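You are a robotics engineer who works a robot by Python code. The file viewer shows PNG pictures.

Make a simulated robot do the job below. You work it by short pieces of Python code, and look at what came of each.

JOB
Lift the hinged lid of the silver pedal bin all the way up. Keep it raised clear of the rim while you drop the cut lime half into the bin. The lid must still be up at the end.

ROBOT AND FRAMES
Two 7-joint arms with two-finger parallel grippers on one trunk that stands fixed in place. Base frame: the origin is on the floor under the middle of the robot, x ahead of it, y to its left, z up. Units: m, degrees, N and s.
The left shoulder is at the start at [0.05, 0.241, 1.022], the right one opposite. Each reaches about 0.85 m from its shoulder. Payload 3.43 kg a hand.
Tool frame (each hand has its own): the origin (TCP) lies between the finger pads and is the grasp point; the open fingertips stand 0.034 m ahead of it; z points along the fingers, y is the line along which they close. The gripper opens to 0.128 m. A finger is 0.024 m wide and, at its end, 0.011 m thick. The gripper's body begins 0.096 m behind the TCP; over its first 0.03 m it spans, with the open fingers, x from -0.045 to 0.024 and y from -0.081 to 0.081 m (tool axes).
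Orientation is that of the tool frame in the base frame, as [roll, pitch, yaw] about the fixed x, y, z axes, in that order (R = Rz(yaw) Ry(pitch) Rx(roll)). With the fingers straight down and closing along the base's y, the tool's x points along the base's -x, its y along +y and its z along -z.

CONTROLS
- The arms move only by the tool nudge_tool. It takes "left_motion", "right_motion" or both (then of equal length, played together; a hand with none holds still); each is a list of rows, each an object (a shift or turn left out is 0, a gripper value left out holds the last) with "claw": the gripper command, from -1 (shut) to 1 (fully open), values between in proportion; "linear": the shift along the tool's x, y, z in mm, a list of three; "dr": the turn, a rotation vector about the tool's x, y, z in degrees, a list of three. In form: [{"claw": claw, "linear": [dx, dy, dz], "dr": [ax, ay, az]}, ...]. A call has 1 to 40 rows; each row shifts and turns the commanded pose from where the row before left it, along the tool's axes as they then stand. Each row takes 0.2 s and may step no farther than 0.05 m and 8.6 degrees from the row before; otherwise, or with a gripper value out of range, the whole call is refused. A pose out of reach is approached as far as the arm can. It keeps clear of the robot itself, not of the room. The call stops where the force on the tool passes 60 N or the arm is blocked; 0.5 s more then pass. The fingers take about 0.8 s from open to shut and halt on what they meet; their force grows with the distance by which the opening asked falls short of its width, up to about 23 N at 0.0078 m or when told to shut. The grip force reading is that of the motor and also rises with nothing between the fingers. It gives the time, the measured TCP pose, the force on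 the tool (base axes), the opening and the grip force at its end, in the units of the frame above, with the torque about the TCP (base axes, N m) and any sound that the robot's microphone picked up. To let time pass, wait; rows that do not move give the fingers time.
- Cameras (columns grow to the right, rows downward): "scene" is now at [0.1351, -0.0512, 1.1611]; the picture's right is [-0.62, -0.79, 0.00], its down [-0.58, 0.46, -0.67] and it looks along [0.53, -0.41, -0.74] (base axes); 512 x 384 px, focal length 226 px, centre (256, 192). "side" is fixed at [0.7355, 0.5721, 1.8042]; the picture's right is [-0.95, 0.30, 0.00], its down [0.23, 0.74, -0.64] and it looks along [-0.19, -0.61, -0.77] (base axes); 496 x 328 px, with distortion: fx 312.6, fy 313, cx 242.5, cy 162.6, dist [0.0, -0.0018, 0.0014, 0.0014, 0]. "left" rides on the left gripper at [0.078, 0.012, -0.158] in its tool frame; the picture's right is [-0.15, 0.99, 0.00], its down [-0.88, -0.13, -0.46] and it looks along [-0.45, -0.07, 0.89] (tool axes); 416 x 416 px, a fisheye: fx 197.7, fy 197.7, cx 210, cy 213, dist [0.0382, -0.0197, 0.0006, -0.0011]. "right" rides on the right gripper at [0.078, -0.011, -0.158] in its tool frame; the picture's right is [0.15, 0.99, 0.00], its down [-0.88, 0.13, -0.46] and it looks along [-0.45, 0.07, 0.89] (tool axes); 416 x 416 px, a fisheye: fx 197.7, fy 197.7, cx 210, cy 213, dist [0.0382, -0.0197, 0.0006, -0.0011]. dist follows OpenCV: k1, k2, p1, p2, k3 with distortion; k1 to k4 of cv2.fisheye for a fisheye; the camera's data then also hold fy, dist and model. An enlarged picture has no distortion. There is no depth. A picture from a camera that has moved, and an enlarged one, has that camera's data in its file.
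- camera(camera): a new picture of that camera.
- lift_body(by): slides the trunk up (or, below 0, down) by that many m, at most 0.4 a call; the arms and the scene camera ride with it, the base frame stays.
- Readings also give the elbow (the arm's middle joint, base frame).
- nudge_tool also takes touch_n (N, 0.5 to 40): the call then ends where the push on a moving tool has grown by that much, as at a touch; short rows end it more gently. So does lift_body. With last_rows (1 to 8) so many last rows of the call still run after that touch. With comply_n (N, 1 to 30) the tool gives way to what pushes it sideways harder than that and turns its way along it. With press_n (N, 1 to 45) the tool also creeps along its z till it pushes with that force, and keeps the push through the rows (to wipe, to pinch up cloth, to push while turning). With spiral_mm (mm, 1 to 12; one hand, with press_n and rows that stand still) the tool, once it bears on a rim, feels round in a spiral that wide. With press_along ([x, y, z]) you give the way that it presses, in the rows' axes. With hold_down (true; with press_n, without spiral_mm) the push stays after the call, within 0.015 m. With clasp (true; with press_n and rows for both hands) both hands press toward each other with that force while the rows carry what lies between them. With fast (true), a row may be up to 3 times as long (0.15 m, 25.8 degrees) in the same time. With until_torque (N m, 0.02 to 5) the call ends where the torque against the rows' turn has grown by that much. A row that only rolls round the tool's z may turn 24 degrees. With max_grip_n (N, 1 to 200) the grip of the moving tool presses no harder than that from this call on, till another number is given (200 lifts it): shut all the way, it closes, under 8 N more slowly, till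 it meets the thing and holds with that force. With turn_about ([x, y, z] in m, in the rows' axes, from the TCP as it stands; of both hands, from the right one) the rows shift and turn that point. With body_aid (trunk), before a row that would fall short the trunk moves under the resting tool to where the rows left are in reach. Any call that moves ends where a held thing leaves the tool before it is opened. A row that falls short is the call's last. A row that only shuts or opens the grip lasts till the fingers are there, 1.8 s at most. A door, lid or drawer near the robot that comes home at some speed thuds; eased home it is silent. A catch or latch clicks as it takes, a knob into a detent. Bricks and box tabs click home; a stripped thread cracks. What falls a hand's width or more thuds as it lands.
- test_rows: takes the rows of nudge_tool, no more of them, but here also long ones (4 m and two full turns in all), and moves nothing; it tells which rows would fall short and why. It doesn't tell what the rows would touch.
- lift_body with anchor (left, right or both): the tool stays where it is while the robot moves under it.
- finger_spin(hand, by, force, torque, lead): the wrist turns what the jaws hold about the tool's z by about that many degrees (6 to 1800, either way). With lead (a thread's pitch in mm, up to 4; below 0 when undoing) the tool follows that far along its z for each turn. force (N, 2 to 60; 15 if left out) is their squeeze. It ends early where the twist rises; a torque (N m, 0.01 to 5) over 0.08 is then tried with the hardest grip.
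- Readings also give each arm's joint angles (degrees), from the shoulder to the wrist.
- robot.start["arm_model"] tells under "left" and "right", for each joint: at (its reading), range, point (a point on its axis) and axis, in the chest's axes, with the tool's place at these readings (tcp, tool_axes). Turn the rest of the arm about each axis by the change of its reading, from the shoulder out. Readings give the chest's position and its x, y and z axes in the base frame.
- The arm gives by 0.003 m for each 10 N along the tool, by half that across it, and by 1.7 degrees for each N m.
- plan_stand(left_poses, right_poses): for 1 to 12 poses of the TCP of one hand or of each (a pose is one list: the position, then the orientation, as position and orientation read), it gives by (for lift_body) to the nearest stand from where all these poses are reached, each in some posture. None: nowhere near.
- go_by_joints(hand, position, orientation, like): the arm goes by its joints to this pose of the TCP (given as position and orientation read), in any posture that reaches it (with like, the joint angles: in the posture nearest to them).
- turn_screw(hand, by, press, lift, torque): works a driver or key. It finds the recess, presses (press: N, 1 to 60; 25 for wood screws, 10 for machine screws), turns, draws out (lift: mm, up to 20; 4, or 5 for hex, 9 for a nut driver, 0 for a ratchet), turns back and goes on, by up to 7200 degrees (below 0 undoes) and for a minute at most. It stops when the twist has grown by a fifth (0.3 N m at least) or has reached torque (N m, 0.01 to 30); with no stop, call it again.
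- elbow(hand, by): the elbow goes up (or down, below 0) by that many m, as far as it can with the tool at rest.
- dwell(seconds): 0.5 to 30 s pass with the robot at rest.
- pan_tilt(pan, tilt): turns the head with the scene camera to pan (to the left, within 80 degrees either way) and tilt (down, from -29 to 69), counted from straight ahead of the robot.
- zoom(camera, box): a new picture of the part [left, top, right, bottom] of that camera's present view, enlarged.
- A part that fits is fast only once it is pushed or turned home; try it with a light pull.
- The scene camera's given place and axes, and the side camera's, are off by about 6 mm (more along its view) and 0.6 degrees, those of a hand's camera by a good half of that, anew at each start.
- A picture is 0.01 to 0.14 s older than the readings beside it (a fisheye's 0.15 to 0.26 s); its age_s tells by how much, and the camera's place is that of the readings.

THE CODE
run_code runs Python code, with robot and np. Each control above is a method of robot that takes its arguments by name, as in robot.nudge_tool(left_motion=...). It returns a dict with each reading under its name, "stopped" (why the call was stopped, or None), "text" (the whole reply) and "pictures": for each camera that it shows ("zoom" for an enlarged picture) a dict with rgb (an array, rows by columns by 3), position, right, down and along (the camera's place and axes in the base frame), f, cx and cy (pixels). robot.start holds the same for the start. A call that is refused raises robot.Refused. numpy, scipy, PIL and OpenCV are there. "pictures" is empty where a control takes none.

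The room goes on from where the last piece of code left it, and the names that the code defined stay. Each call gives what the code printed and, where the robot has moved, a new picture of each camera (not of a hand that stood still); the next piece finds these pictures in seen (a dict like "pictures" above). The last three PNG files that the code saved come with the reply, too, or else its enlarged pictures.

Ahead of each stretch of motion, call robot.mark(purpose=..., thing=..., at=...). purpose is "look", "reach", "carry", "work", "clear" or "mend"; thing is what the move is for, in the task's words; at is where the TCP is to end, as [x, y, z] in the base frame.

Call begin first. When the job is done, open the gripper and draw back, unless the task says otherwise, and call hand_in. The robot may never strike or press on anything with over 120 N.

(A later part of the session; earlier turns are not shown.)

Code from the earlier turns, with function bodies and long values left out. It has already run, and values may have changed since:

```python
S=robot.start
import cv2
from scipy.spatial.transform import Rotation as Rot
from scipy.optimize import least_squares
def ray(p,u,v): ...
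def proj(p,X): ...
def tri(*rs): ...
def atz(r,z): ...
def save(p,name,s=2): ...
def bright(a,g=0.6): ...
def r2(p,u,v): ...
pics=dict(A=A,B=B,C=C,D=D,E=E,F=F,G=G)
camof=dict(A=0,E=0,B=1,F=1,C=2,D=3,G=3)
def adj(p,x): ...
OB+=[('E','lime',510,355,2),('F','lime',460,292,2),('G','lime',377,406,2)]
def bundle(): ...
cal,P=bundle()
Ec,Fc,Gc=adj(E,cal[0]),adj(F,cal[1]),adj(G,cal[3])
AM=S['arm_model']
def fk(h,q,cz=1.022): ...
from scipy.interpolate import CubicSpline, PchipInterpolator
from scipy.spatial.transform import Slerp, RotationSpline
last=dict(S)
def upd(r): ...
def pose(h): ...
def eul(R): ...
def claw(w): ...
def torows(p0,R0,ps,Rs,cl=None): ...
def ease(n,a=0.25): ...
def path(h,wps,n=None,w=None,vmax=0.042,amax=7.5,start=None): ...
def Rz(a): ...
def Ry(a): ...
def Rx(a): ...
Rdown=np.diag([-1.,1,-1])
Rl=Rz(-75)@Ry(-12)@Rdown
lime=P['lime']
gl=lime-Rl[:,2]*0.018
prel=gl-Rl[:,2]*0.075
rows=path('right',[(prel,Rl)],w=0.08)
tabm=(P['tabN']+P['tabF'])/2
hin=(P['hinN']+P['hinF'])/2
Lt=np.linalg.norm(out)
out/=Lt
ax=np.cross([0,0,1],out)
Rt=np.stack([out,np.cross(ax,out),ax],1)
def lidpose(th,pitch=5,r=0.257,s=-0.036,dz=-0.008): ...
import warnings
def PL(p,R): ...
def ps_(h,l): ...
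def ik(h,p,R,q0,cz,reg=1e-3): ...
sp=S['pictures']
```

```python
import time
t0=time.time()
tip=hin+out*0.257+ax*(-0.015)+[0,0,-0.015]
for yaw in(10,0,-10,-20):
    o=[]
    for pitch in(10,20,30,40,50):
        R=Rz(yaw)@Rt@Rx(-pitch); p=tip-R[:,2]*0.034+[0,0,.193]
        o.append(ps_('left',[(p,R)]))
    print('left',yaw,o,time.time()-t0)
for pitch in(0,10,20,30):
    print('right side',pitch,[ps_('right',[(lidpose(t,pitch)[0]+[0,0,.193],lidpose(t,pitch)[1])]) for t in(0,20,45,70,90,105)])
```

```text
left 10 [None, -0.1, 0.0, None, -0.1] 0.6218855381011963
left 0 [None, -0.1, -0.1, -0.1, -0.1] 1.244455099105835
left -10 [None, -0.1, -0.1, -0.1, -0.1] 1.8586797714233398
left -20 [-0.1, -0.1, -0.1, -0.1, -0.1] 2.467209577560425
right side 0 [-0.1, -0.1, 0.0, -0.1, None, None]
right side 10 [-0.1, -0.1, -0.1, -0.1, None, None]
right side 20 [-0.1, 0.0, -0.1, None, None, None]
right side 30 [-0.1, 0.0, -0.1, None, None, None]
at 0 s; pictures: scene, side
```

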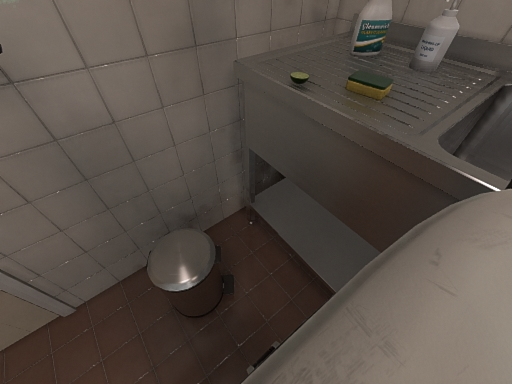

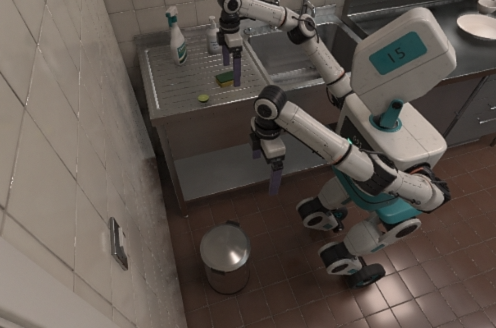

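```python
qL0=np.array(S['left_joint angles'])
def jrows(h,q0,q1,n,cz):
    ps,Rs=[],[]
    for u in np.linspace(0,1,n+1)[1:]:
        a,b,_=fk(h,q0+(q1-q0)*u,cz); ps.append(a);Rs.append(b)
    return ps,Rs
for pitch in(5,8,12,20,28):
    q,e=ik('left',*lidpose(0,pitch),np.array([40,-10,-90,30,-60,-30,-130.]),0.829)
    ps,Rs=jrows('left',qL0,q,22,1.022)
    for t in range(6,106,6):
        a,b=lidpose(t,pitch); ps.append(a+[0,0,.193]);Rs.append(b)
    print(pitch,q.round(),robot.test_rows(left_motion=torows(*pose('left'),ps,Rs))['text'])
    if pitch==12:
      for t in range(10,111,10):
        q,e=ik('left',*lidpose(t,pitch),q,0.829); print('   ',t,q.round(),round(e,1))
```

```text
5 [  34.  -19. -107.   22.  -80.  -47. -119.] left hand would fall short: row 18, 19, 20, 21, 22 (row 18: the arm would meet the robot's body; short by 0.025 m and 5.0 degrees; another posture of the arm reaches the last pose; with body_aid the robot looks for a place from which the rows are in reach)
8 [  35.  -14. -103.   32.  -76.  -43. -128.] every row is in reach
12 [  36.  -11.  -98.   39.  -69.  -40. -139.] every row is in reach
    10 [  38.   -3.  -94.   57.  -60.  -38. -144.] 0.0
    20 [  41.    3.  -91.   69.  -52.  -37. -145.] 0.0
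    30 [  43.    8.  -87.   79.  -45.  -35. -143.] 0.0
    40 [  45.   13.  -84.   85.  -39.  -31. -139.] 0.0
    50 [  46.   18.  -79.   89.  -34.  -27. -133.] 0.0
    60 [  46.   23.  -74.   91.  -30.  -20. -128.] 0.0
    70 [  46.   26.  -69.   91.  -26.  -13. -122.] 0.0
    80 [  45.   29.  -63.   88.  -21.   -5. -117.] 0.0
    90 [  44.   30.  -58.   82.  -17.    4. -112.] 0.0
    100 [  44.   30.  -55.   74.  -12.   13. -108.] 0.0
    110 [  45.   29.  -54.   64.   -7.   23. -102.] 0.0
20 [  39.   -8.  -97.   49.  -49.  -36. -158.] every row is in reach
28 [  46.   -8. -103.   54.  -25.  -38. -170.] every row is in reach
at 0 s; pictures: scene, side
```

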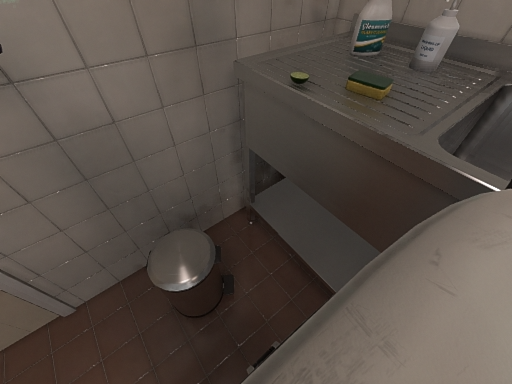

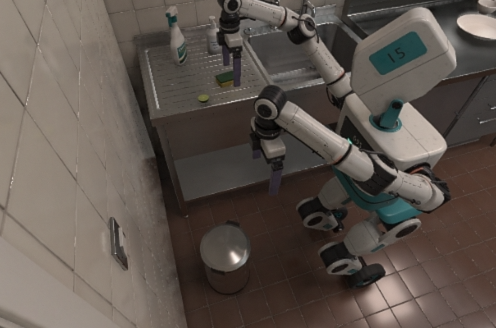

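```python
robot.mark(purpose='reach',thing='cut lime half',at=gl.tolist())
r=upd(robot.nudge_tool(right_motion=path('right',[(prel,Rl)],w=0.08))); print(r['text'])
pr=robot.camera(camera='right')['pictures']['right']; u,v=proj(pr,lime)[0]; print(u,v)
K=robot.zoom(camera='right',box=[int(u-60),int(v-60),int(u+60),int(v+60)])['pictures']['zoom']
print(proj(adj(K,cal[2]),lime)*2+.5)
save(bright(K['rgb']),'A.png')
```

```text
time: 3.1
left_position: [0.5051, 0.0594, 1.108]
left_orientation: [-180.0, 0.1, -180.0]
left_contact_force: [-0.8, -0.2, 0.4]
left_ft_torque: [0.03, -0.03, 0.0]
left_grip_width: 0.1281
left_grasp_force: 0.1
left_joint angles: [127.0, 1.7, -94.7, 40.5, -61.8, 115.2, -136.3]
left_elbow: [0.3, 0.2306, 1.2049]
right_position: [0.5618, -0.5241, 1.0081]
right_orientation: [-180.0, 12.0, 105.0]
right_contact_force: [0.2, -0.1, -0.5]
right_ft_torque: [-0.03, 0.04, 0.03]
right_grip_width: 0.0809
right_grasp_force: 0.1
right_joint angles: [-50.0, 146.5, 30.6, 35.8, 124.6, -93.3, 62.3]
right_elbow: [0.2633, -0.4026, 1.1808]
right joints allow a turn about the tool's z of: [110.0, -230.0]
trunk travel left (down, up): [-0.193, 0.208]
chest position: [0.0007, -0.0007, 1.0221]
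chest axes: [[1.0, 0.0, 0.0001], [0.0, 1.0, 0.0], [-0.0001, 0.0, 1.0]]
head pan, tilt: [-38.2, 48.0]
207.407151499093 179.38612483252703
[[420.0334 474.6188]]
at 3 s; pictures: scene, right, side, A.png
```

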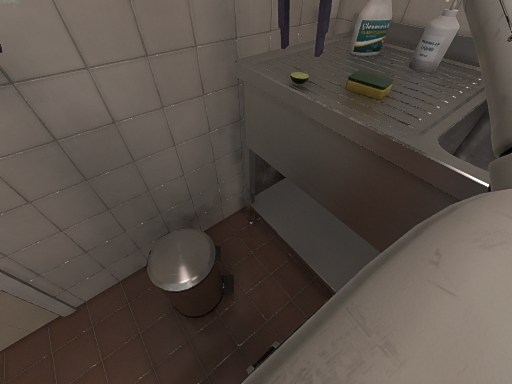

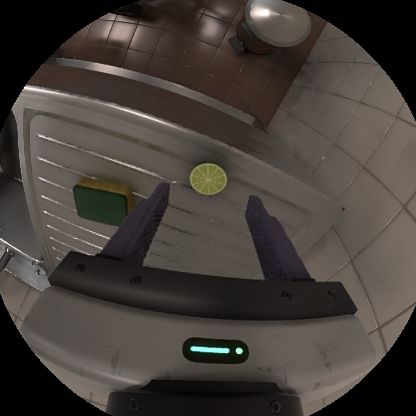

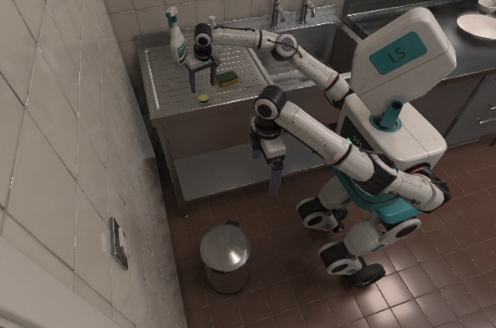

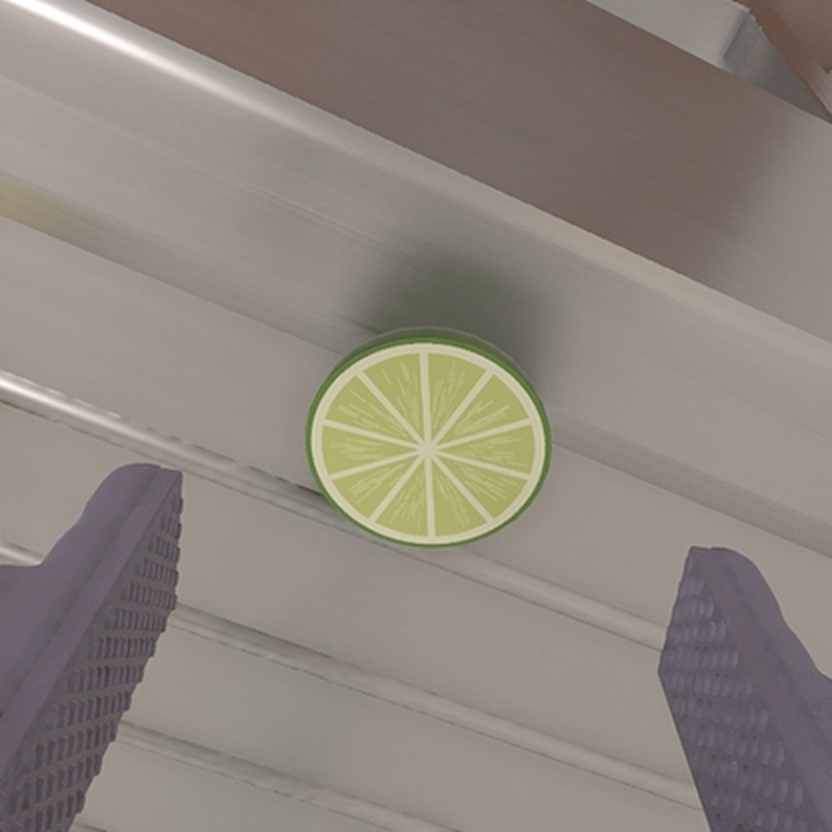

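```python
pics['K']=K; camof['K']=2; OB.append(('K','lime',428,449,2))
cal,P=bundle()
p,R=pose('right')
for c in (np.zeros(6),cal[2]):
    print(proj(adj(K,c),[p+R@[x,y,.034] for x in(.012,-.012) for y in(-.0405,.0405)])*2+.5)
    print(atz(r2(adj(K,c),428,449),0.917))
Kc=adj(K,cal[2]);print(np.linalg.norm(atz(r2(Kc,306,445),P['lime'][2])-atz(r2(Kc,551,445),P['lime'][2])))
L=robot.zoom(camera='scene',box=[260,20,350,95])['pictures']['zoom']
im=cv2.resize(bright(L['rgb']),None,fx=2,fy=2,interpolation=cv2.INTER_CUBIC)
for uv in proj(adj(L,cal[0]),[p+R@[x,y,.034] for x in(.012,-.012) for y in(-.0405,.0405)]+[P['lime']])*2+.5: cv2.circle(im,tuple(int(round(a)) for a in uv),3,(255,0,0),-1)
save(im,'A.png',1)
```

```text
rms 0.6428737441707901 grid [ 0.6191 -0.1045  0.1553  0.0001]
[[-3.6051 -1.6627 14.7379  0.2872  0.4734 -0.1836]
 [ 0.6919 -0.4076 -5.8075  0.0294  0.0449  0.5319]
 [ 2.2341 -2.4049  1.9463  0.1903 -0.0729 -0.3678]
 [-0.067   2.4112 -0.1302 -0.1585  0.2051 -0.1942]]
centre [ 0.6214 -0.086   0.391 ] [0.003  0.0027 0.0024]
hinF [ 0.7154 -0.002   0.3611] [0.0035 0.003  0.003 ]
hinN [0.6596 0.0349 0.3599] [0.0035 0.003  0.003 ]
lime [ 0.5679 -0.54    0.9179] [0.0022 0.0024 0.0028]
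tabF [ 0.5706 -0.2255  0.3557] [0.003  0.0027 0.0031]
tabN [ 0.5141 -0.1888  0.3536] [0.0029 0.0027 0.003 ]
[[185.6055 445.5397]
 [675.5222 514.4916]
 [177.9468 580.6552]
 [643.4707 642.6582]]
[ 0.5679 -0.5442  0.917 ]
[[172.2072 461.0468]
 [666.5703 533.3327]
 [164.3707 596.57  ]
 [634.0402 661.7723]]
[ 0.5681 -0.5404  0.917 ]
0.05073210615392266
at 3 s; pictures: A.png
```

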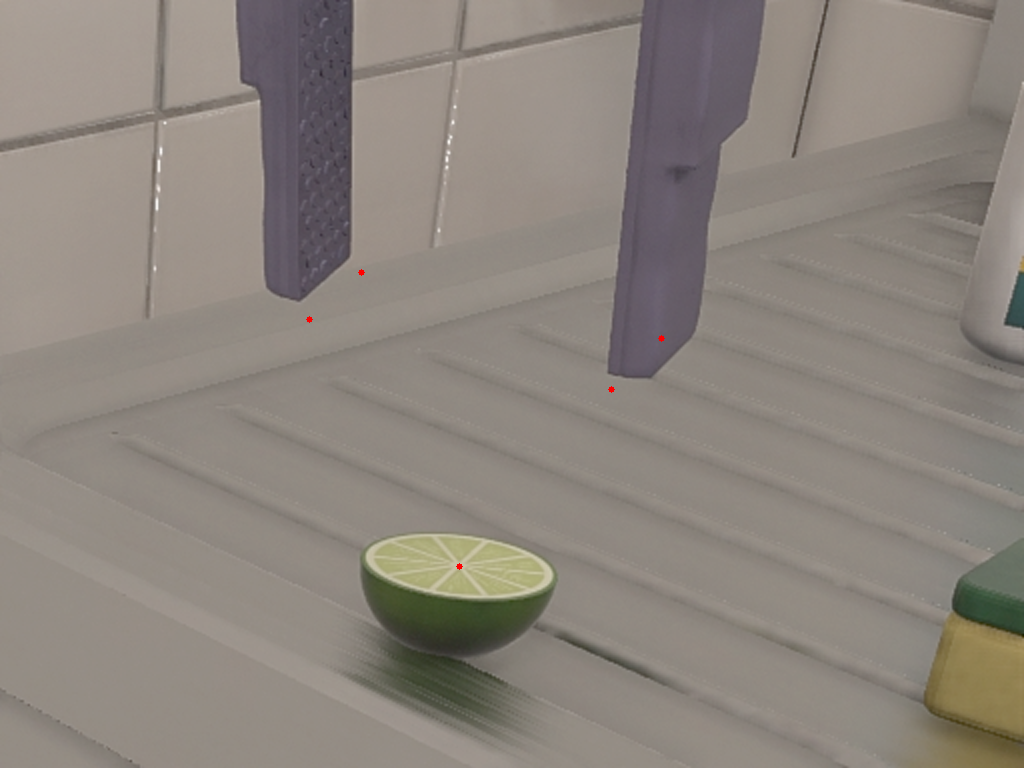

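```python
lime=np.array([0.5675,-0.5395,0.916]); gl=lime-Rl[:,2]*0.0215
robot.mark(purpose='reach',thing='cut lime half',at=gl.tolist())
def brief(r,h):
    print(r['stopped'],{k:v for k,v in r.items() if k.startswith(h+'_') or k in('time','chest position') or 'sound' in k})
r=upd(robot.nudge_tool(right_motion=path('right',[(gl,Rl)],vmax=0.02,w=0.07))); brief(r,'right')
if abs(r['right_contact_force'][2])<4:
    r=upd(robot.nudge_tool(right_motion=[{'claw':-1}],max_grip_n=10)); print(r['text'])
L=robot.zoom(camera='scene',box=[260,30,350,105])
K2=robot.zoom(camera='right',box=[150,140,270,260])
```

```text
None {'time': 4.5, 'right_position': [0.5648, -0.5353, 0.9381], 'right_orientation': [-180.0, 12.1, 105.0], 'right_contact_force': [0.1, 0.2, -0.3], 'right_ft_torque': [0.03, 0.0, -0.01], 'right_grip_width': 0.0718, 'right_grasp_force': 0.0, 'right_joint angles': [-52.5, 141.7, 29.9, 45.3, 122.7, -84.0, 66.7], 'right_elbow': [0.2587, -0.428, 1.1599], 'chest position': [0.0007, -0.0007, 1.0221]}
time: 6.6
left_position: [0.5052, 0.0593, 1.1079]
left_orientation: [-180.0, 0.1, -180.0]
left_contact_force: [0.1, 0.7, -0.5]
left_mean force: [0.01, 0.0, -0.05]
left_ft_torque: [0.0, 0.0, 0.0]
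left_grip_width: 0.1281
left_grasp_force: 0.0
left_joint angles: [126.9, 1.7, -94.7, 40.5, -61.9, 115.2, -136.3]
left_elbow: [0.3, 0.2306, 1.2049]
right_position: [0.5667, -0.5356, 0.9386]
right_orientation: [179.9, 12.1, 105.0]
right_contact_force: [0.4, -0.8, -0.5]
right_mean force: [0.22, -0.08, 0.08]
right_ft_torque: [0.0, 0.02, -0.01]
right_grip_width: 0.0478
right_grasp_force: 8.2
right_joint angles: [-52.5, 141.7, 29.9, 45.2, 122.7, -84.0, 66.7]
right_elbow: [0.2594, -0.4258, 1.1577]
right joints allow a turn about the tool's z of: [110.0, -240.0]
trunk travel left (down, up): [-0.193, 0.208]
chest position: [0.0008, -0.0007, 1.022]
chest axes: [[1.0, 0.0, 0.0], [0.0, 1.0, 0.0], [0.0, 0.0, 1.0]]
head pan, tilt: [-38.2, 48.0]
at 7 s; pictures: scene, right, side, 126_zoom.png, 127_zoom.png
```

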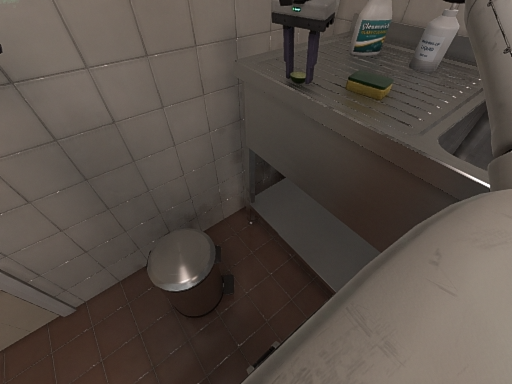

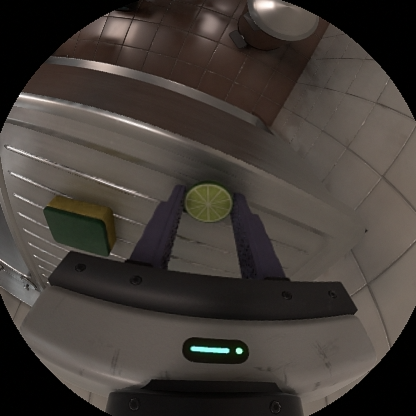

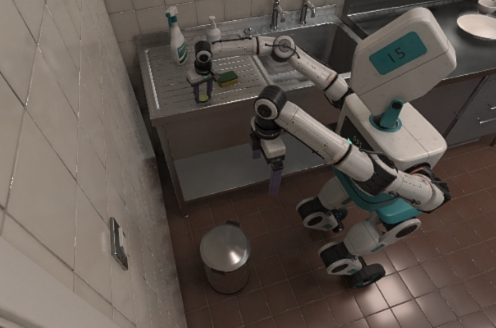

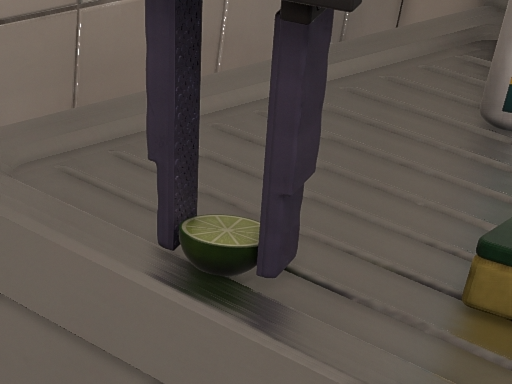

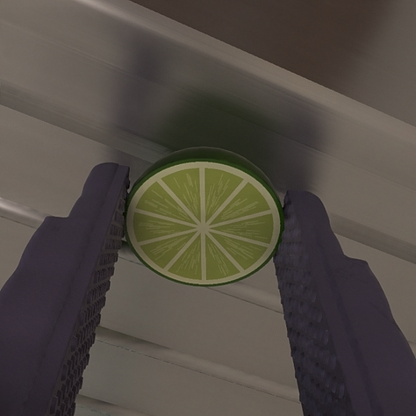

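```python
qR=np.array(last['right_joint angles'])
def Rtool(head,tilt,roll): return Rz(head)@Ry(-tilt)@Rdown@Rz(roll)
print(Rtool(0,0,75)[:,0])
cen=np.array([0.6214,-0.086,0])
for roll in(60,90):
  for tilt in(30,40):
    Rd=Rtool(28,tilt,roll); pd=cen+out*0.01+[0,0,0.365]-Rd[:,2]*0.022
    for seed in([50,20,-50,45,110,-30,70],[50,20,-50,45,-70,30,-110]):
        q,e=ik('right',pd,Rd,np.array(seed,float),0.829,reg=0.01); print(roll,tilt,q.round(),round(e,1),fk('right',q,.829)[2][[3,5]].ravel())
p0,R0=pose('right')
wps=[(p0+[-0.006,0.012,0.04],R0),(np.array([0.52,-0.45,0.995]),Rtool(-25,22,55)),(np.array([0.46,-0.34,0.95]),Rtool(10,40,80))]
rows=path('right',wps); print(len(rows),robot.test_rows(right_motion=rows)['text'])
def simrows(h,rows,cz,step=2):
    p,R=pose(h); q=np.array(last[h+'_joint angles'])
    for i,r_ in enumerate(rows):
        p=p+R@np.array(r_['linear'])/1e3; R=R@Rot.from_rotvec(np.radians(r_['dr'])).as_matrix()
        q,e=ik(h,p,R,q,cz,reg=0.02)
        if i%step==0 or i==len(rows)-1: print(i,p,q.round(),round(e,1),fk(h,q,cz)[2][[3,5]].ravel())
    return q
q1=simrows('right',rows,1.022)
pw=np.array([0.51,-0.31,0.80]); Rw=Rtool(10,55,80)
qw,e=ik('right',pw,Rw,np.array([25,25,-25,110,150,-50,70.]),1.022,reg=0.02); print(qw.round(),e)
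for u in np.linspace(0,1,9):
    a,b,pts=fk('right',q1+(qw-q1)*u); print(round(u,2),a,b[:,2],pts[3],pts[5])
```

```text
[-0.2588  0.9659  0.    ]
60 30 [ 54.  24. -76.  71.  48. -50.  83.] 0.0 [ 0.2872 -0.3521  0.6618  0.5021 -0.1549  0.5885]
60 30 [  54.   24.  -76.   71. -132.   50.  -97.] 0.0 [ 0.2872 -0.3521  0.6618  0.5021 -0.1549  0.5885]
60 40 [ 42.  27. -64.  77.  34. -43.  83.] 0.0 [ 0.2459 -0.3643  0.6217  0.4696 -0.1722  0.5627]
60 40 [  42.   27.  -64.   77. -146.   43.  -97.] 0.0 [ 0.2458 -0.3643  0.6217  0.4695 -0.1722  0.5627]
90 30 [ 50.  23. -69.  71.  45. -53. 110.] 0.0 [ 0.2776 -0.3466  0.6457  0.5021 -0.1549  0.5885]
90 30 [  50.   23.  -69.   71. -135.   53.  -70.] 0.0 [ 0.2776 -0.3467  0.6457  0.5021 -0.1549  0.5885]
90 40 [ 37.  24. -55.  77.  32. -46. 106.] 0.0 [ 0.2319 -0.352   0.6029  0.4696 -0.1722  0.5627]
90 40 [  37.   24.  -55.   77. -148.   46.  -74.] 0.0 [ 0.2319 -0.352   0.6028  0.4696 -0.1722  0.5627]
9 every row is in reach
0 [ 0.5646 -0.5313  0.9562] [-51. 143.  30.  44. 123. -86.  66.] 0.0 [ 0.258  -0.4212  1.1663  0.5515 -0.4836  1.1869]
2 [ 0.5425 -0.4903  1.0027] [-34. 137.  29.  66. 119. -81.  81.] 0.0 [ 0.1951 -0.4461  1.205   0.4948 -0.4485  1.23  ]
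4 [ 0.5082 -0.4286  0.9876] [-18. 126.  25.  96. 109. -69. 101.] 0.0 [ 0.1252 -0.4864  1.1973  0.4138 -0.402   1.2023]
6 [ 0.4774 -0.3723  0.9646] [ -7. 113.  20. 117.  98. -62. 110.] 0.0 [ 0.0833 -0.523   1.1484  0.3465 -0.3781  1.1609]
8 [ 0.46 -0.34  0.95] [  0. 103.  17. 127.  89. -61. 114.] 0.0 [ 0.069  -0.542   1.0969  0.3107 -0.3663  1.1309]
[  2.  41.   3. 128.  36. -68.  94.] 0.031563291973253714
0.0 [ 0.46 -0.34  0.95] [ 0.633   0.1116 -0.7661] [ 0.069  -0.542   1.0969] [ 0.3107 -0.3663  1.1309]
0.12 [ 0.4681 -0.3501  0.9317] [ 0.662   0.1254 -0.739 ] [ 0.0691 -0.5495  1.055 ] [ 0.3119 -0.3796  1.1062]
0.25 [ 0.4756 -0.3563  0.9118] [ 0.6887  0.136  -0.7121] [ 0.0695 -0.551   1.0124] [ 0.3132 -0.3883  1.08  ]
0.38 [ 0.4827 -0.3584  0.8911] [ 0.7134  0.1434 -0.686 ] [ 0.0702 -0.5468  0.97  ] [ 0.3144 -0.3922  1.0531]
0.5 [ 0.4892 -0.3563  0.8703] [ 0.7359  0.1481 -0.6607] [ 0.0712 -0.5367  0.9286] [ 0.3156 -0.3913  1.0263]
0.62 [ 0.4952 -0.3502  0.8501] [ 0.7565  0.1501 -0.6366] [ 0.0724 -0.521   0.889 ] [ 0.3167 -0.3856  1.0005]
0.75 [ 0.5007 -0.3402  0.8313] [ 0.7751  0.1497 -0.6139] [ 0.0739 -0.5     0.8519] [ 0.3179 -0.3755  0.9762]
0.88 [ 0.5056 -0.3267  0.8144] [ 0.7918  0.1471 -0.5928] [ 0.0756 -0.4741  0.8181] [ 0.3188 -0.3614  0.9544]
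1.0 [ 0.51 -0.31  0.8 ] [ 0.8067  0.1424 -0.5736] [ 0.0774 -0.4438  0.7881] [ 0.3197 -0.3436  0.9355]
at 7 s; pictures: scene, side
```

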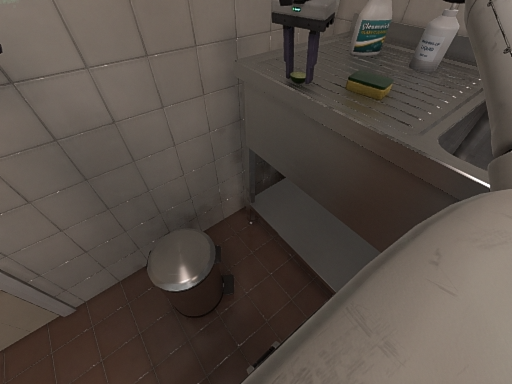

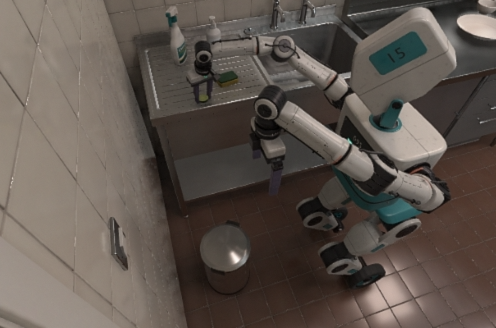

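```python
def dcounter(p):
    dy=p[1]+0.492; dz=p[2]-0.902
    return np.hypot(max(dy,0),max(dz,0)) if (dy>0 or dz>0) else max(dy,dz)
def show(h,qa,qb,cz,n=9):
    for u in np.linspace(0,1,n):
        a,b,pts=fk(h,qa+(qb-qa)*u,cz)
        arm=[pts[1]+(pts[3]-pts[1])*t for t in np.linspace(0,1,8)]+[pts[3]+(pts[5]-pts[3])*t for t in np.linspace(0,1,8)]
        hand=[a+b@np.array(v) for v in([0,0,.05],[0,.04,.034],[0,-.04,.034],[-.045,.081,-.096],[-.045,-.081,-.096],[.1,0,-.15],[.024,.081,-.096],[.024,-.081,-.096])]
        print(round(u,2),'tcp',a.round(3),'z',b[:,2].round(2),'elb',pts[3].round(3),'wr',pts[5].round(3),'arm %.3f hand %.3f'%(min(map(dcounter,arm)),min(map(dcounter,hand))))
wps=[(p0+[-0.006,0.012,0.04],R0),(np.array([0.535,-0.46,1.0]),Rtool(-45,16,30))]
rowsA=path('right',wps,vmax=0.03); print(len(rowsA),robot.test_rows(right_motion=rowsA)['text'])
q1=simrows('right',rowsA,1.022,10)
pm=np.array([0.53,-0.33,0.93]); Rm=Rtool(10,22,85)
qm,e=ik('right',pm,Rm,np.array([90,65,-65,100,70,-90,110.]),1.022,reg=0.02); print(qm.round(),e)
show('right',q1,qm,1.022)
pw=np.array([0.63,-0.29,0.87]); Rw=Rtool(10,22,85)
qw,e=ik('right',pw,Rw,np.array([80,28,-55,55,70,-90,100.]),1.022,reg=0.02); print(qw.round(),e)
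show('right',qm,qw,1.022)
pp,Rp=lidpose(0,15); pp=pp-Rp[:,2]*0.08
qp,e=ik('left',pp,Rp,np.array([38,0,-90,65,-60,-40,-145.]),0.829,reg=0.02); print(qp.round(),e)
show('left',qL0,qp,0.829)
```

```text
5 every row is in reach
0 [ 0.5647 -0.5321  0.9564] [-51. 143.  30.  43. 123. -86.  66.] 0.0 [ 0.2584 -0.421   1.166   0.5516 -0.4844  1.1872]
4 [ 0.535 -0.46   1.   ] [-32. 138.  28.  73. 118. -80.  84.] 0.0 [ 0.1899 -0.4415  1.2138  0.4891 -0.414   1.2269]
[ 88.  61. -64.  99.  83. -94. 111.] 0.0019002494531174996
0.0 tcp [ 0.535 -0.46   1.   ] z [ 0.19 -0.19 -0.96] elb [ 0.19  -0.441  1.214] wr [ 0.489 -0.414  1.227] arm 0.261 hand 0.055
0.12 tcp [ 0.473 -0.552  1.017] z [ 0.21 -0.22 -0.95] elb [ 0.125 -0.481  1.205] wr [ 0.423 -0.501  1.242] arm 0.248 hand 0.067
0.25 tcp [ 0.418 -0.605  0.994] z [ 0.22 -0.17 -0.96] elb [ 0.075 -0.512  1.172] wr [ 0.366 -0.565  1.221] arm 0.227 hand 0.044
0.38 tcp [ 0.388 -0.619  0.949] z [ 0.23 -0.08 -0.97] elb [ 0.047 -0.535  1.123] wr [ 0.335 -0.6    1.178] arm 0.196 hand -0.002
0.5 tcp [ 0.391 -0.597  0.9  ] z [ 0.24  0.02 -0.97] elb [ 0.046 -0.548  1.07 ] wr [ 0.335 -0.603  1.13 ] arm 0.157 hand -0.050
0.62 tcp [ 0.421 -0.547  0.869] z [ 0.25  0.11 -0.96] elb [ 0.071 -0.551  1.025] wr [ 0.362 -0.574  1.096] arm 0.123 hand -0.057
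0.75 tcp [ 0.463 -0.479  0.864] z [ 0.26  0.16 -0.95] elb [ 0.115 -0.544  0.999] wr [ 0.401 -0.516  1.089] arm 0.097 hand 0.015
0.88 tcp [ 0.502 -0.403  0.887] z [ 0.3   0.14 -0.94] elb [ 0.168 -0.528  0.999] wr [ 0.432 -0.437  1.11 ] arm 0.097 hand 0.052
1.0 tcp [ 0.53 -0.33  0.93] z [ 0.37  0.07 -0.93] elb [ 0.218 -0.502  1.026] wr [ 0.443 -0.345  1.149] arm 0.124 hand 0.128
[ 77.  41. -56.  77.  66. -92. 104.] 0.006748642424343201
0.0 tcp [ 0.53 -0.33  0.93] z [ 0.37  0.07 -0.93] elb [ 0.218 -0.502  1.026] wr [ 0.443 -0.345  1.149] arm 0.124 hand 0.128
0.12 tcp [ 0.545 -0.326  0.927] z [ 0.38  0.06 -0.92] elb [ 0.229 -0.495  1.021] wr [ 0.457 -0.341  1.145] arm 0.119 hand 0.128
0.25 tcp [ 0.56  -0.322  0.922] z [ 0.38  0.06 -0.92] elb [ 0.24  -0.487  1.017] wr [ 0.47  -0.337  1.14 ] arm 0.115 hand 0.128
0.38 tcp [ 0.574 -0.317  0.916] z [ 0.38  0.06 -0.92] elb [ 0.25  -0.478  1.011] wr [ 0.483 -0.333  1.134] arm 0.110 hand 0.128
0.5 tcp [ 0.587 -0.312  0.909] z [ 0.39  0.06 -0.92] elb [ 0.26  -0.47   1.005] wr [ 0.496 -0.328  1.127] arm 0.106 hand 0.128
0.62 tcp [ 0.599 -0.307  0.901] z [ 0.38  0.07 -0.92] elb [ 0.269 -0.46   0.999] wr [ 0.508 -0.323  1.119] arm 0.102 hand 0.129
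0.75 tcp [ 0.61  -0.302  0.892] z [ 0.38  0.07 -0.92] elb [ 0.278 -0.451  0.993] wr [ 0.52  -0.317  1.11 ] arm 0.100 hand 0.130
0.88 tcp [ 0.621 -0.296  0.882] z [ 0.38  0.07 -0.92] elb [ 0.285 -0.441  0.986] wr [ 0.532 -0.311  1.1  ] arm 0.098 hand 0.132
1.0 tcp [ 0.63 -0.29  0.87] z [ 0.37  0.07 -0.93] elb [ 0.293 -0.43   0.978] wr [ 0.543 -0.305  1.089] arm 0.098 hand 0.135
[  32.    6.  -97.   72.  -56.  -47. -162.] 0.007376659675081992
0.0 tcp [0.505 0.059 0.915] z [ 0.  0. -1.] elb [0.299 0.23  1.015] wr [0.505 0.059 1.151] arm 0.604 hand 0.482
0.12 tcp [ 0.558 -0.006  0.814] z [ 0.03 -0.22 -0.97] elb [0.332 0.233 0.96 ] wr [0.552 0.047 1.044] arm 0.557 hand 0.426
0.25 tcp [ 0.586 -0.07   0.721] z [ 0.05 -0.44 -0.89] elb [0.353 0.236 0.899] wr [0.574 0.035 0.932] arm 0.528 hand 0.372
0.38 tcp [ 0.592 -0.127  0.639] z [ 0.09 -0.64 -0.76] elb [0.361 0.238 0.835] wr [0.572 0.025 0.82 ] arm 0.517 hand 0.313
0.5 tcp [ 0.583 -0.17   0.572] z [ 0.16 -0.78 -0.6 ] elb [0.355 0.241 0.772] wr [0.545 0.015 0.713] arm 0.507 hand 0.271
0.62 tcp [ 0.565 -0.195  0.515] z [ 0.29 -0.85 -0.43] elb [0.337 0.243 0.71 ] wr [0.496 0.006 0.617] arm 0.498 hand 0.249
0.75 tcp [ 0.539 -0.198  0.465] z [ 0.46 -0.83 -0.31] elb [0.307 0.246 0.654] wr [ 0.43  -0.002  0.537] arm 0.490 hand 0.252
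0.88 tcp [ 0.502 -0.179  0.418] z [ 0.65 -0.72 -0.24] elb [0.265 0.249 0.605] wr [ 0.349 -0.009  0.475] arm 0.483 hand 0.277
1.0 tcp [ 0.451 -0.139  0.373] z [ 0.81 -0.53 -0.26] elb [0.215 0.251 0.566] wr [ 0.26  -0.015  0.434] arm 0.477 hand 0.326
at 7 s; pictures: scene, side
```

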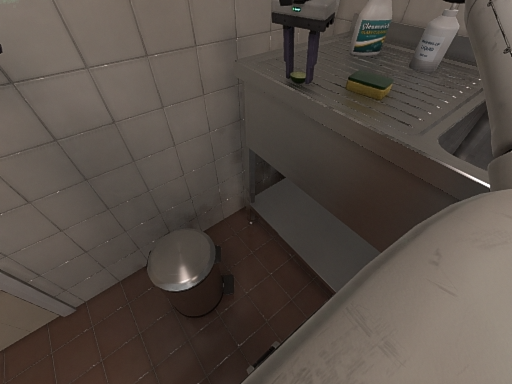

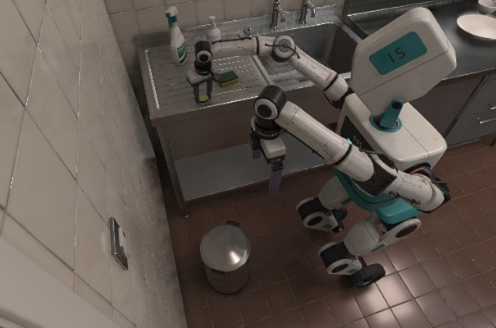

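```python
pA=np.array([0.45,-0.355,0.955]); RA=Rtool(5,32,78)
wps=[(p0+[-0.006,0.012,0.035],R0),(np.array([0.515,-0.455,0.99]),Rtool(-30,20,45)),(pA,RA)]
rowsA=path('right',wps,vmax=0.03); t=robot.test_rows(right_motion=rowsA)['text']; print(len(rowsA),t)
assert t.startswith('every')
robot.mark(purpose='carry',thing='cut lime half',at=pA.tolist())
r=upd(robot.nudge_tool(right_motion=rowsA)); brief(r,'right')
q1=np.array(last['right_joint angles'])
pm=np.array([0.525,-0.325,0.935]); Rm=Rtool(10,28,82)
qm,e=ik('right',pm,Rm,np.array([92,67,-65,105,80,-88,110.]),1.022,reg=0.02); print(qm.round(),e)
show('right',q1,qm,1.022)
```

```text
11 every row is in reach
None {'time': 9.3, 'right_position': [0.4496, -0.3549, 0.9555], 'right_orientation': [148.7, 6.1, 105.1], 'right_contact_force': [0.2, 0.1, -0.2], 'right_ft_torque': [-0.01, 0.01, -0.02], 'right_grip_width': 0.0477, 'right_grasp_force': 8.5, 'right_joint angles': [-5.1, 108.2, 22.8, 121.9, 97.0, -67.6, 113.3], 'right_elbow': [0.0789, -0.5336, 1.1235], 'chest position': [0.0008, -0.0008, 1.0222]}
[ 89.  65. -67. 106.  82. -88. 111.] 0.0002754481148522083
0.0 tcp [ 0.45  -0.355  0.955] z [ 0.53  0.05 -0.85] elb [ 0.078 -0.533  1.124] wr [ 0.326 -0.367  1.156] arm 0.197 hand 0.118
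0.12 tcp [ 0.448 -0.391  0.952] z [ 0.54  0.04 -0.84] elb [ 0.061 -0.543  1.097] wr [ 0.321 -0.401  1.151] arm 0.177 hand 0.096
0.25 tcp [ 0.448 -0.412  0.943] z [ 0.54  0.06 -0.84] elb [ 0.056 -0.549  1.067] wr [ 0.321 -0.426  1.141] arm 0.155 hand 0.079
0.38 tcp [ 0.453 -0.417  0.93 ] z [ 0.53  0.1  -0.84] elb [ 0.063 -0.551  1.038] wr [ 0.327 -0.44   1.129] arm 0.134 hand 0.065
0.5 tcp [ 0.464 -0.409  0.919] z [ 0.52  0.13 -0.84] elb [ 0.081 -0.55   1.016] wr [ 0.341 -0.441  1.118] arm 0.114 hand 0.056
0.62 tcp [ 0.478 -0.391  0.913] z [ 0.5   0.16 -0.85] elb [ 0.106 -0.546  1.002] wr [ 0.36  -0.43   1.113] arm 0.100 hand 0.058
0.75 tcp [ 0.495 -0.368  0.913] z [ 0.48  0.17 -0.86] elb [ 0.137 -0.539  0.999] wr [ 0.381 -0.408  1.116] arm 0.097 hand 0.073
0.88 tcp [ 0.511 -0.344  0.92 ] z [ 0.47  0.15 -0.87] elb [ 0.168 -0.528  1.008] wr [ 0.401 -0.379  1.126] arm 0.106 hand 0.096
1.0 tcp [ 0.525 -0.325  0.935] z [ 0.46  0.08 -0.88] elb [ 0.197 -0.515  1.029] wr [ 0.416 -0.344  1.143] arm 0.127 hand 0.125
at 9 s; pictures: scene, right, side
```

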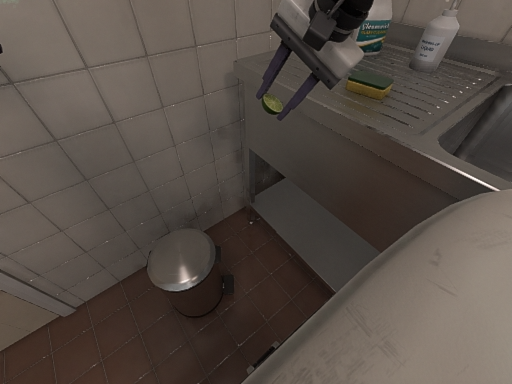

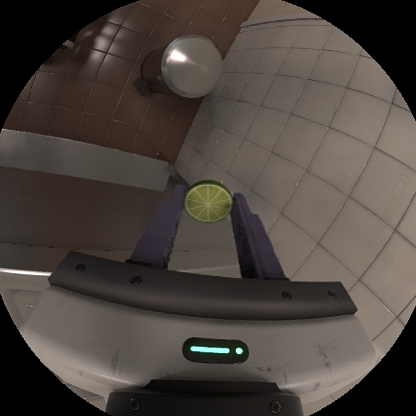

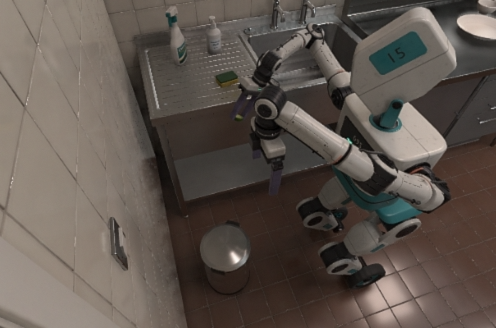

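```python
pm=np.array([0.51,-0.325,0.94]); Rm=Rtool(10,28,82)
qm,e=ik('right',pm,Rm,np.array([90,70,-65,110,80,-88,110.]),1.022,reg=0.02); print(qm.round(),e)
show('right',q1,qm,1.022,5)
pw=np.array([0.61,-0.27,0.86]); Rw=Rtool(12,30,80)
robot.mark(purpose='carry',thing='cut lime half',at=pw.tolist())
r=upd(robot.go_by_joints(hand='right',position=pm.tolist(),orientation=eul(Rm),like=qm.tolist())); brief(r,'right')
q2=np.array(last['right_joint angles'])
qw,e=ik('right',pw,Rw,np.array([62,28,-35,80,55,-85,90.]),1.022,reg=0.02); print(qw.round(),e)
show('right',q2,qw,1.022)
```

```text
[ 90.  67. -65. 109.  83. -89. 113.] 0.0007814818971437141
0.0 tcp [ 0.45  -0.355  0.955] z [ 0.53  0.05 -0.85] elb [ 0.078 -0.533  1.124] wr [ 0.326 -0.367  1.156] arm 0.197 hand 0.118
0.25 tcp [ 0.445 -0.408  0.944] z [ 0.54  0.06 -0.84] elb [ 0.055 -0.548  1.069] wr [ 0.318 -0.422  1.143] arm 0.157 hand 0.082
0.5 tcp [ 0.457 -0.405  0.923] z [ 0.52  0.13 -0.85] elb [ 0.077 -0.551  1.02 ] wr [ 0.335 -0.436  1.123] arm 0.118 hand 0.062
0.75 tcp [ 0.484 -0.366  0.918] z [ 0.48  0.16 -0.86] elb [ 0.13  -0.541  1.002] wr [ 0.37  -0.405  1.122] arm 0.100 hand 0.078
1.0 tcp [ 0.51  -0.325  0.94 ] z [ 0.46  0.08 -0.88] elb [ 0.188 -0.52   1.029] wr [ 0.401 -0.344  1.148] arm 0.127 hand 0.128
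Traceback (most recent call last):
  File "code17", line 6, in <module>
    r=upd(robot.go_by_joints(hand='right',position=pm.tolist(),orientation=eul(Rm),like=qm.tolist())); brief(r,'right')
          ~~~~~~~~~~~~~~~~~~^^^^^^^^^^^^^^^^^^^^^^^^^^^^^^^^^^^^^^^^^^^^^^^^^^^^^^^^^^^^^^^^^^^^^^^^
Refused: it found no way there; nothing moved
at 9 s; pictures: scene, side
```

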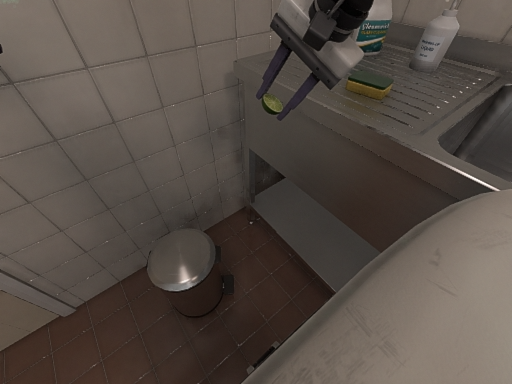

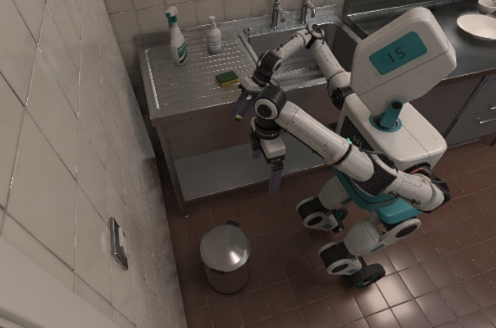

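```python
def rotm(a,t):
    K_=np.array([[0,-a[2],a[1]],[a[2],0,-a[0]],[-a[1],a[0],0]]); return np.eye(3)+np.sin(t)*K_+(1-np.cos(t))*K_@K_
MM={h:(np.array(AM[h]['point']),np.array(AM[h]['axis'])/np.linalg.norm(AM[h]['axis'],axis=1)[:,None],np.array(AM[h]['at']),np.array(AM[h]['tcp']),np.array(AM[h]['tool_axes']).T,np.array(AM[h]['range'])) for h in AM}
def fkj(h,q,cz):
    Pt,Ax,at,tc,TA,_=MM[h]; R=np.eye(3); t=np.array([0,0,cz]); pts=[];axs=[]
    for i in range(7):
        pts.append(R@Pt[i]+t); axs.append(R@Ax[i]); Ri=rotm(Ax[i],np.radians(q[i]-at[i])); t=t+R@(Pt[i]-Ri@Pt[i]); R=R@Ri
    p=R@tc+t; pts=np.array(pts); axs=np.array(axs)
    return p,R@TA,pts,np.vstack([np.cross(axs,p-pts).T,axs.T])
def track(h,q,ps,Rs,cz,it=4):
    q=np.array(q,float); Q=[]
    for p,R in zip(ps,Rs):
        for _ in range(it):
            a,b,pts,J=fkj(h,q,cz); E_=R@b.T
            e=np.r_[p-a,0.5*np.array([E_[2,1]-E_[1,2],E_[0,2]-E_[2,0],E_[1,0]-E_[0,1]])]
            q=np.clip(q+np.degrees(J.T@np.linalg.solve(J@J.T+1e-5*np.eye(6),e))*(0.5 if _==0 else 1),*MM[h][5].T)
        Q.append(q.copy())
    return np.array(Q)
def unrows(p,R,rows):
    ps,Rs=[],[]
    for r_ in rows:
        p=p+R@np.array(r_['linear'])/1e3; R=R@Rot.from_rotvec(np.radians(r_['dr'])).as_matrix(); ps.append(p);Rs.append(R)
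    return ps,Rs
print(track('right',qR,*unrows(p0,R0,rowsA),1.022)[-1].round(1),q1)
s0=(np.array(S['right_position']),Rot.from_euler('xyz',S['right_orientation'],degrees=True).as_matrix())
print(track('right',S['right_joint angles'],*unrows(*s0,path('right',[(prel,Rl)],start=s0)),1.022)[-1].round(1),[-50.0, 146.5, 30.6, 35.8, 124.6, -93.3, 62.3])
pw=np.array([0.61,-0.27,0.86]); Rw=Rtool(12,30,80)
ps,Rs=jrows('right',q1,qm,10,1.022); a,b=unrows(ps[-1],Rs[-1],path('right',[(pw,Rw)],start=(ps[-1],Rs[-1]),vmax=0.025)); ps+=a;Rs+=b
for q in track('right',q1,ps,Rs,1.022): e_=fk('right',q)[2][3]; print(q.round(),e_,round(dcounter(e_),3))
print(robot.test_rows(right_motion=torows(*pose('right'),ps,Rs))['text'])
print(robot.test_rows(right_motion=path('right',[(pw,Rw),(pw-[0,-.1,.25],Rw)]))['text'])
```

```text
[ -1.1 112.   16.7 122.1  99.1 -63.4 112.8] [ -5.1 108.2  22.8 121.9  97.  -67.6 113.3]
[-50.  146.8  29.7  35.4 125.4 -93.3  61.8] [-50.0, 146.5, 30.6, 35.8, 124.6, -93.3, 62.3]
[  1. 101.  20. 121.  94. -73. 113.] [ 0.0682 -0.5439  1.0893] 0.187
[  5.  94.  18. 119.  91. -78. 113.] [ 0.0664 -0.5498  1.0531] 0.151
[  6.  89.  18. 118.  89. -81. 113.] [ 0.0686 -0.5512  1.0267] 0.125
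[  5.  89.  17. 117.  90. -79. 113.] [ 0.0691 -0.5512  1.0227] 0.121
[  3.  93.  14. 115.  93. -73. 113.] [ 0.068  -0.5503  1.0461] 0.144
[ -3. 101.  15. 114.  99. -64. 112.] [ 0.073  -0.5445  1.0848] 0.183
[-11. 108.  18. 113. 103. -59. 110.] [ 0.0874 -0.5347  1.1167] 0.215
[-17. 114.  22. 112. 107. -56. 109.] [ 0.1056 -0.5217  1.1433] 0.241
[-21. 120.  25. 110. 108. -54. 109.] [ 0.1239 -0.5057  1.167 ] 0.265
[-23. 126.  28. 109. 109. -55. 109.] [ 0.1395 -0.4871  1.1894] 0.287
[-25. 127.  28. 108. 109. -53. 109.] [ 0.1476 -0.483   1.1908] 0.289
[-29. 130.  29. 106. 108. -50. 109.] [ 0.1661 -0.4734  1.1926] 0.291
[-34. 132.  31. 104. 108. -46. 110.] [ 0.1851 -0.463   1.1924] 0.292
[-38. 135.  32. 101. 108. -44. 110.] [ 0.2041 -0.4522  1.1901] 0.291
[-42. 138.  33.  98. 108. -41. 110.] [ 0.2226 -0.441   1.1857] 0.288
[-47. 140.  34.  94. 108. -39. 109.] [ 0.2401 -0.4297  1.1795] 0.284
[-48. 142.  35.  93. 108. -38. 109.] [ 0.2477 -0.4247  1.1761] 0.282
every row is in reach
right hand would fall short: row 11, 12, 13, 14, 15, 16 (row 11: joint 1, 2 at its end (1 is at the shoulder); short by 0.022 m and 0.0 degrees; another posture of the arm reaches the last pose; with body_aid the robot looks for a place from which the rows are in reach)
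at 9 s; pictures: scene, side
```

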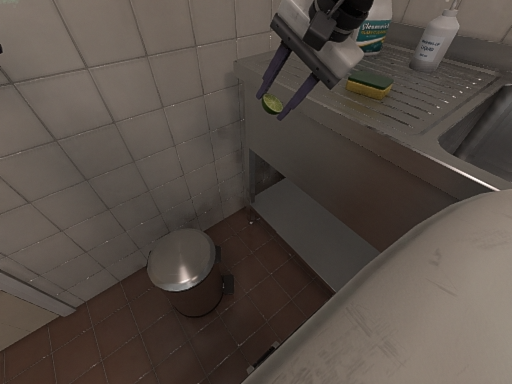

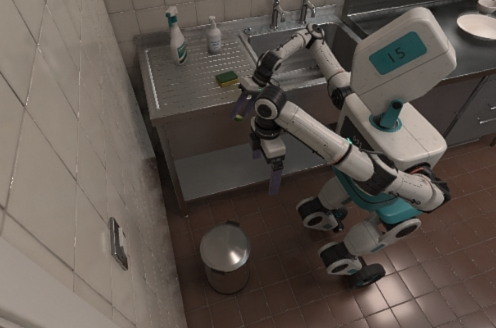

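```python
def nullmove(h,q,ztar,cz):
    q=np.array(q,float); p,R,_,_=fkj(h,q,cz); sg=np.sign(ztar-fkj(h,q,cz)[2][3][2])
    for _ in range(600):
        a,b,pts,J=fkj(h,q,cz)
        if (ztar-pts[3][2])*sg<=0: break
        n=np.linalg.svd(J)[2][-1]
        if (fkj(h,q+n*.1,cz)[2][3][2]-pts[3][2])*sg<0: n=-n
        q=track(h,q+n,[p],[R],cz)[0]
    return q
for pB,hd,tl in(([0.45,-0.355,0.965],24,48),([0.45,-0.355,0.975],24,48),([0.445,-0.355,0.965],25,46)):
    pB=np.array(pB);RB=Rtool(hd,tl,85)
    rowsB=path('right',[(pB,RB)],vmax=0.03,amax=6)
    qb=track('right',q1,*unrows(*pose('right'),rowsB),1.022)[-1]; print(len(rowsB),qb.round(),fk('right',qb)[2][[3,5]].ravel())
    for z in(1.035,1.025,1.015): print('  ',z,nullmove('right',qb,z,1.022).round())
qc=nullmove('right',qb,1.025,1.022)
pw=np.array([0.66,-0.26,0.87]); Rw=Rtool(15,30,80)
rowsC=path('right',[(np.array([0.57,-0.29,0.94]),Rtool(18,36,82)),(pw,Rw)],start=(pB,RB),vmax=0.028)
for q in track('right',qc,*unrows(pB,RB,rowsC),1.022): e_=fk('right',q)[2][3]; print(q.round(),e_,round(dcounter(e_),3))
```

```text
5 [  5.  74.  27. 125.  88. -77.  92.] [ 0.0736 -0.5422  0.9492  0.2899 -0.4263  1.123 ]
   1.035 [-66.  84.  89. 125.  96. -62.  92.]
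   1.025 [-66.  84.  89. 125.  96. -62.  92.]
   1.015 [-64.  84.  87. 125.  96. -63.  92.]
5 [  6.  76.  27. 124.  90. -77.  93.] [ 0.074  -0.5447  0.9603  0.2899 -0.4263  1.133 ]
   1.035 [-66.  85.  91. 124.  97. -64.  92.]
   1.025 [-66.  85.  91. 124.  97. -64.  92.]
   1.015 [-59.  85.  84. 124.  96. -65.  92.]
5 [  5.  76.  27. 124.  90. -79.  92.] [ 0.0736 -0.5442  0.9579  0.2912 -0.4267  1.129 ]
   1.035 [-66.  85.  90. 124.  98. -65.  91.]
   1.025 [-66.  85.  90. 124.  98. -65.  91.]
   1.015 [-60.  85.  84. 124.  97. -66.  91.]
[-66.  86.  90. 123.  97. -65.  92.] [ 0.0496 -0.5518  1.0217] 0.12
[-66.  91.  89. 121.  95. -65.  95.] [ 0.0724 -0.5508  1.0314] 0.129
[-66.  97.  87. 118.  92. -66.  99.] [ 0.1027 -0.5465  1.0444] 0.142
[-66. 103.  85. 114.  91. -66. 102.] [ 0.1325 -0.5386  1.057 ] 0.155
[-66. 109.  84. 110.  90. -66. 104.] [ 0.1601 -0.5279  1.0686] 0.167
[-66. 115.  81. 105.  89. -65. 105.] [ 0.1852 -0.515   1.0789] 0.177
[-66. 120.  79. 100.  89. -64. 106.] [ 0.2071 -0.501   1.0877] 0.186
[-66. 124.  76.  95.  90. -62. 105.] [ 0.2262 -0.4864  1.0951] 0.193
[-66. 129.  73.  90.  92. -60. 104.] [ 0.2441 -0.4701  1.1019] 0.201
[-66. 134.  69.  84.  94. -58. 103.] [ 0.2608 -0.4525  1.108 ] 0.21
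[-66. 137.  66.  79.  97. -55. 101.] [ 0.2731 -0.4375  1.1124] 0.217
[-66. 139.  63.  77.  99. -54. 100.] [ 0.2785 -0.4305  1.114 ] 0.221
at 9 s; pictures: none, as the robot has not moved
```

```python
tabm=(P['tabN']+P['tabF'])/2; hin=(P['hinN']+P['hinF'])/2
pp,Rp=lidpose(0,15); pp=pp-Rp[:,2]*0.07+[0,0,0.03]
qp,e=ik('left',pp,Rp,np.array([38,3,-90,75,-55,-45,-155.]),0.829,reg=0.02); print(qp.round(1),e)
show('left',qL0,qp,1.022,6)
robot.mark(purpose='reach',thing='lid of the pedal bin',at=lidpose(0,15)[0].tolist())
try:
    r=upd(robot.go_by_joints(hand='left',position=(pp+[0,0,.193]).tolist(),orientation=eul(Rp),like=qp.tolist())); print(r['text'])
except robot.Refused as ex: print('refused',ex)
```

```text
[  35.2    6.7  -96.1   77.7  -49.9  -48.4 -167.7] 0.005156953503102753
0.0 tcp [0.505 0.059 1.108] z [ 0.  0. -1.] elb [0.299 0.23  1.208] wr [0.505 0.059 1.344] arm 0.706 hand 0.539
0.2 tcp [ 0.571 -0.05   0.955] z [ 0.03 -0.37 -0.93] elb [0.345 0.236 1.12 ] wr [0.564 0.038 1.174] arm 0.596 hand 0.394
0.4 tcp [ 0.58  -0.146  0.834] z [ 0.07 -0.7  -0.71] elb [0.361 0.241 1.022] wr [0.562 0.019 1.001] arm 0.521 hand 0.294
0.6 tcp [ 0.56  -0.202  0.746] z [ 0.24 -0.87 -0.42] elb [0.345 0.247 0.924] wr [0.504 0.004 0.846] arm 0.496 hand 0.242
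0.8 tcp [ 0.525 -0.201  0.671] z [ 0.53 -0.82 -0.23] elb [0.299 0.252 0.836] wr [ 0.4   -0.009  0.726] arm 0.483 hand 0.250
1.0 tcp [ 0.46  -0.142  0.594] z [ 0.81 -0.53 -0.26] elb [0.227 0.258 0.767] wr [ 0.269 -0.018  0.655] arm 0.474 hand 0.323
time: 13.4
left_position: [0.4609, -0.1419, 0.5939]
left_orientation: [-104.8, 0.1, -123.2]
left_contact_force: [-0.6, -0.8, 0.3]
left_ft_torque: [-0.01, -0.02, -0.01]
left_grip_width: 0.1281
left_grasp_force: 0.0
left_joint angles: [35.2, 6.8, -96.0, 77.8, -50.3, -48.4, -167.7]
left_elbow: [0.2302, 0.2592, 0.7697]
right_position: [0.4496, -0.3546, 0.9556]
right_orientation: [148.8, 6.1, 105.1]
right_contact_force: [-0.5, -0.4, -1.2]
right_ft_torque: [-0.02, 0.04, -0.01]
right_grip_width: 0.0477
right_grasp_force: 8.8
right_joint angles: [-5.1, 108.4, 22.9, 121.8, 97.2, -67.6, 113.3]
right_elbow: [0.0779, -0.5324, 1.1254]
trunk travel left (down, up): [-0.193, 0.208]
chest position: [0.0008, -0.0007, 1.0216]
chest axes: [[1.0, 0.0, 0.0], [0.0, 1.0, 0.0], [0.0, 0.0, 1.0]]
head pan, tilt: [-38.2, 48.0]
at 13 s; pictures: scene, left, side
```

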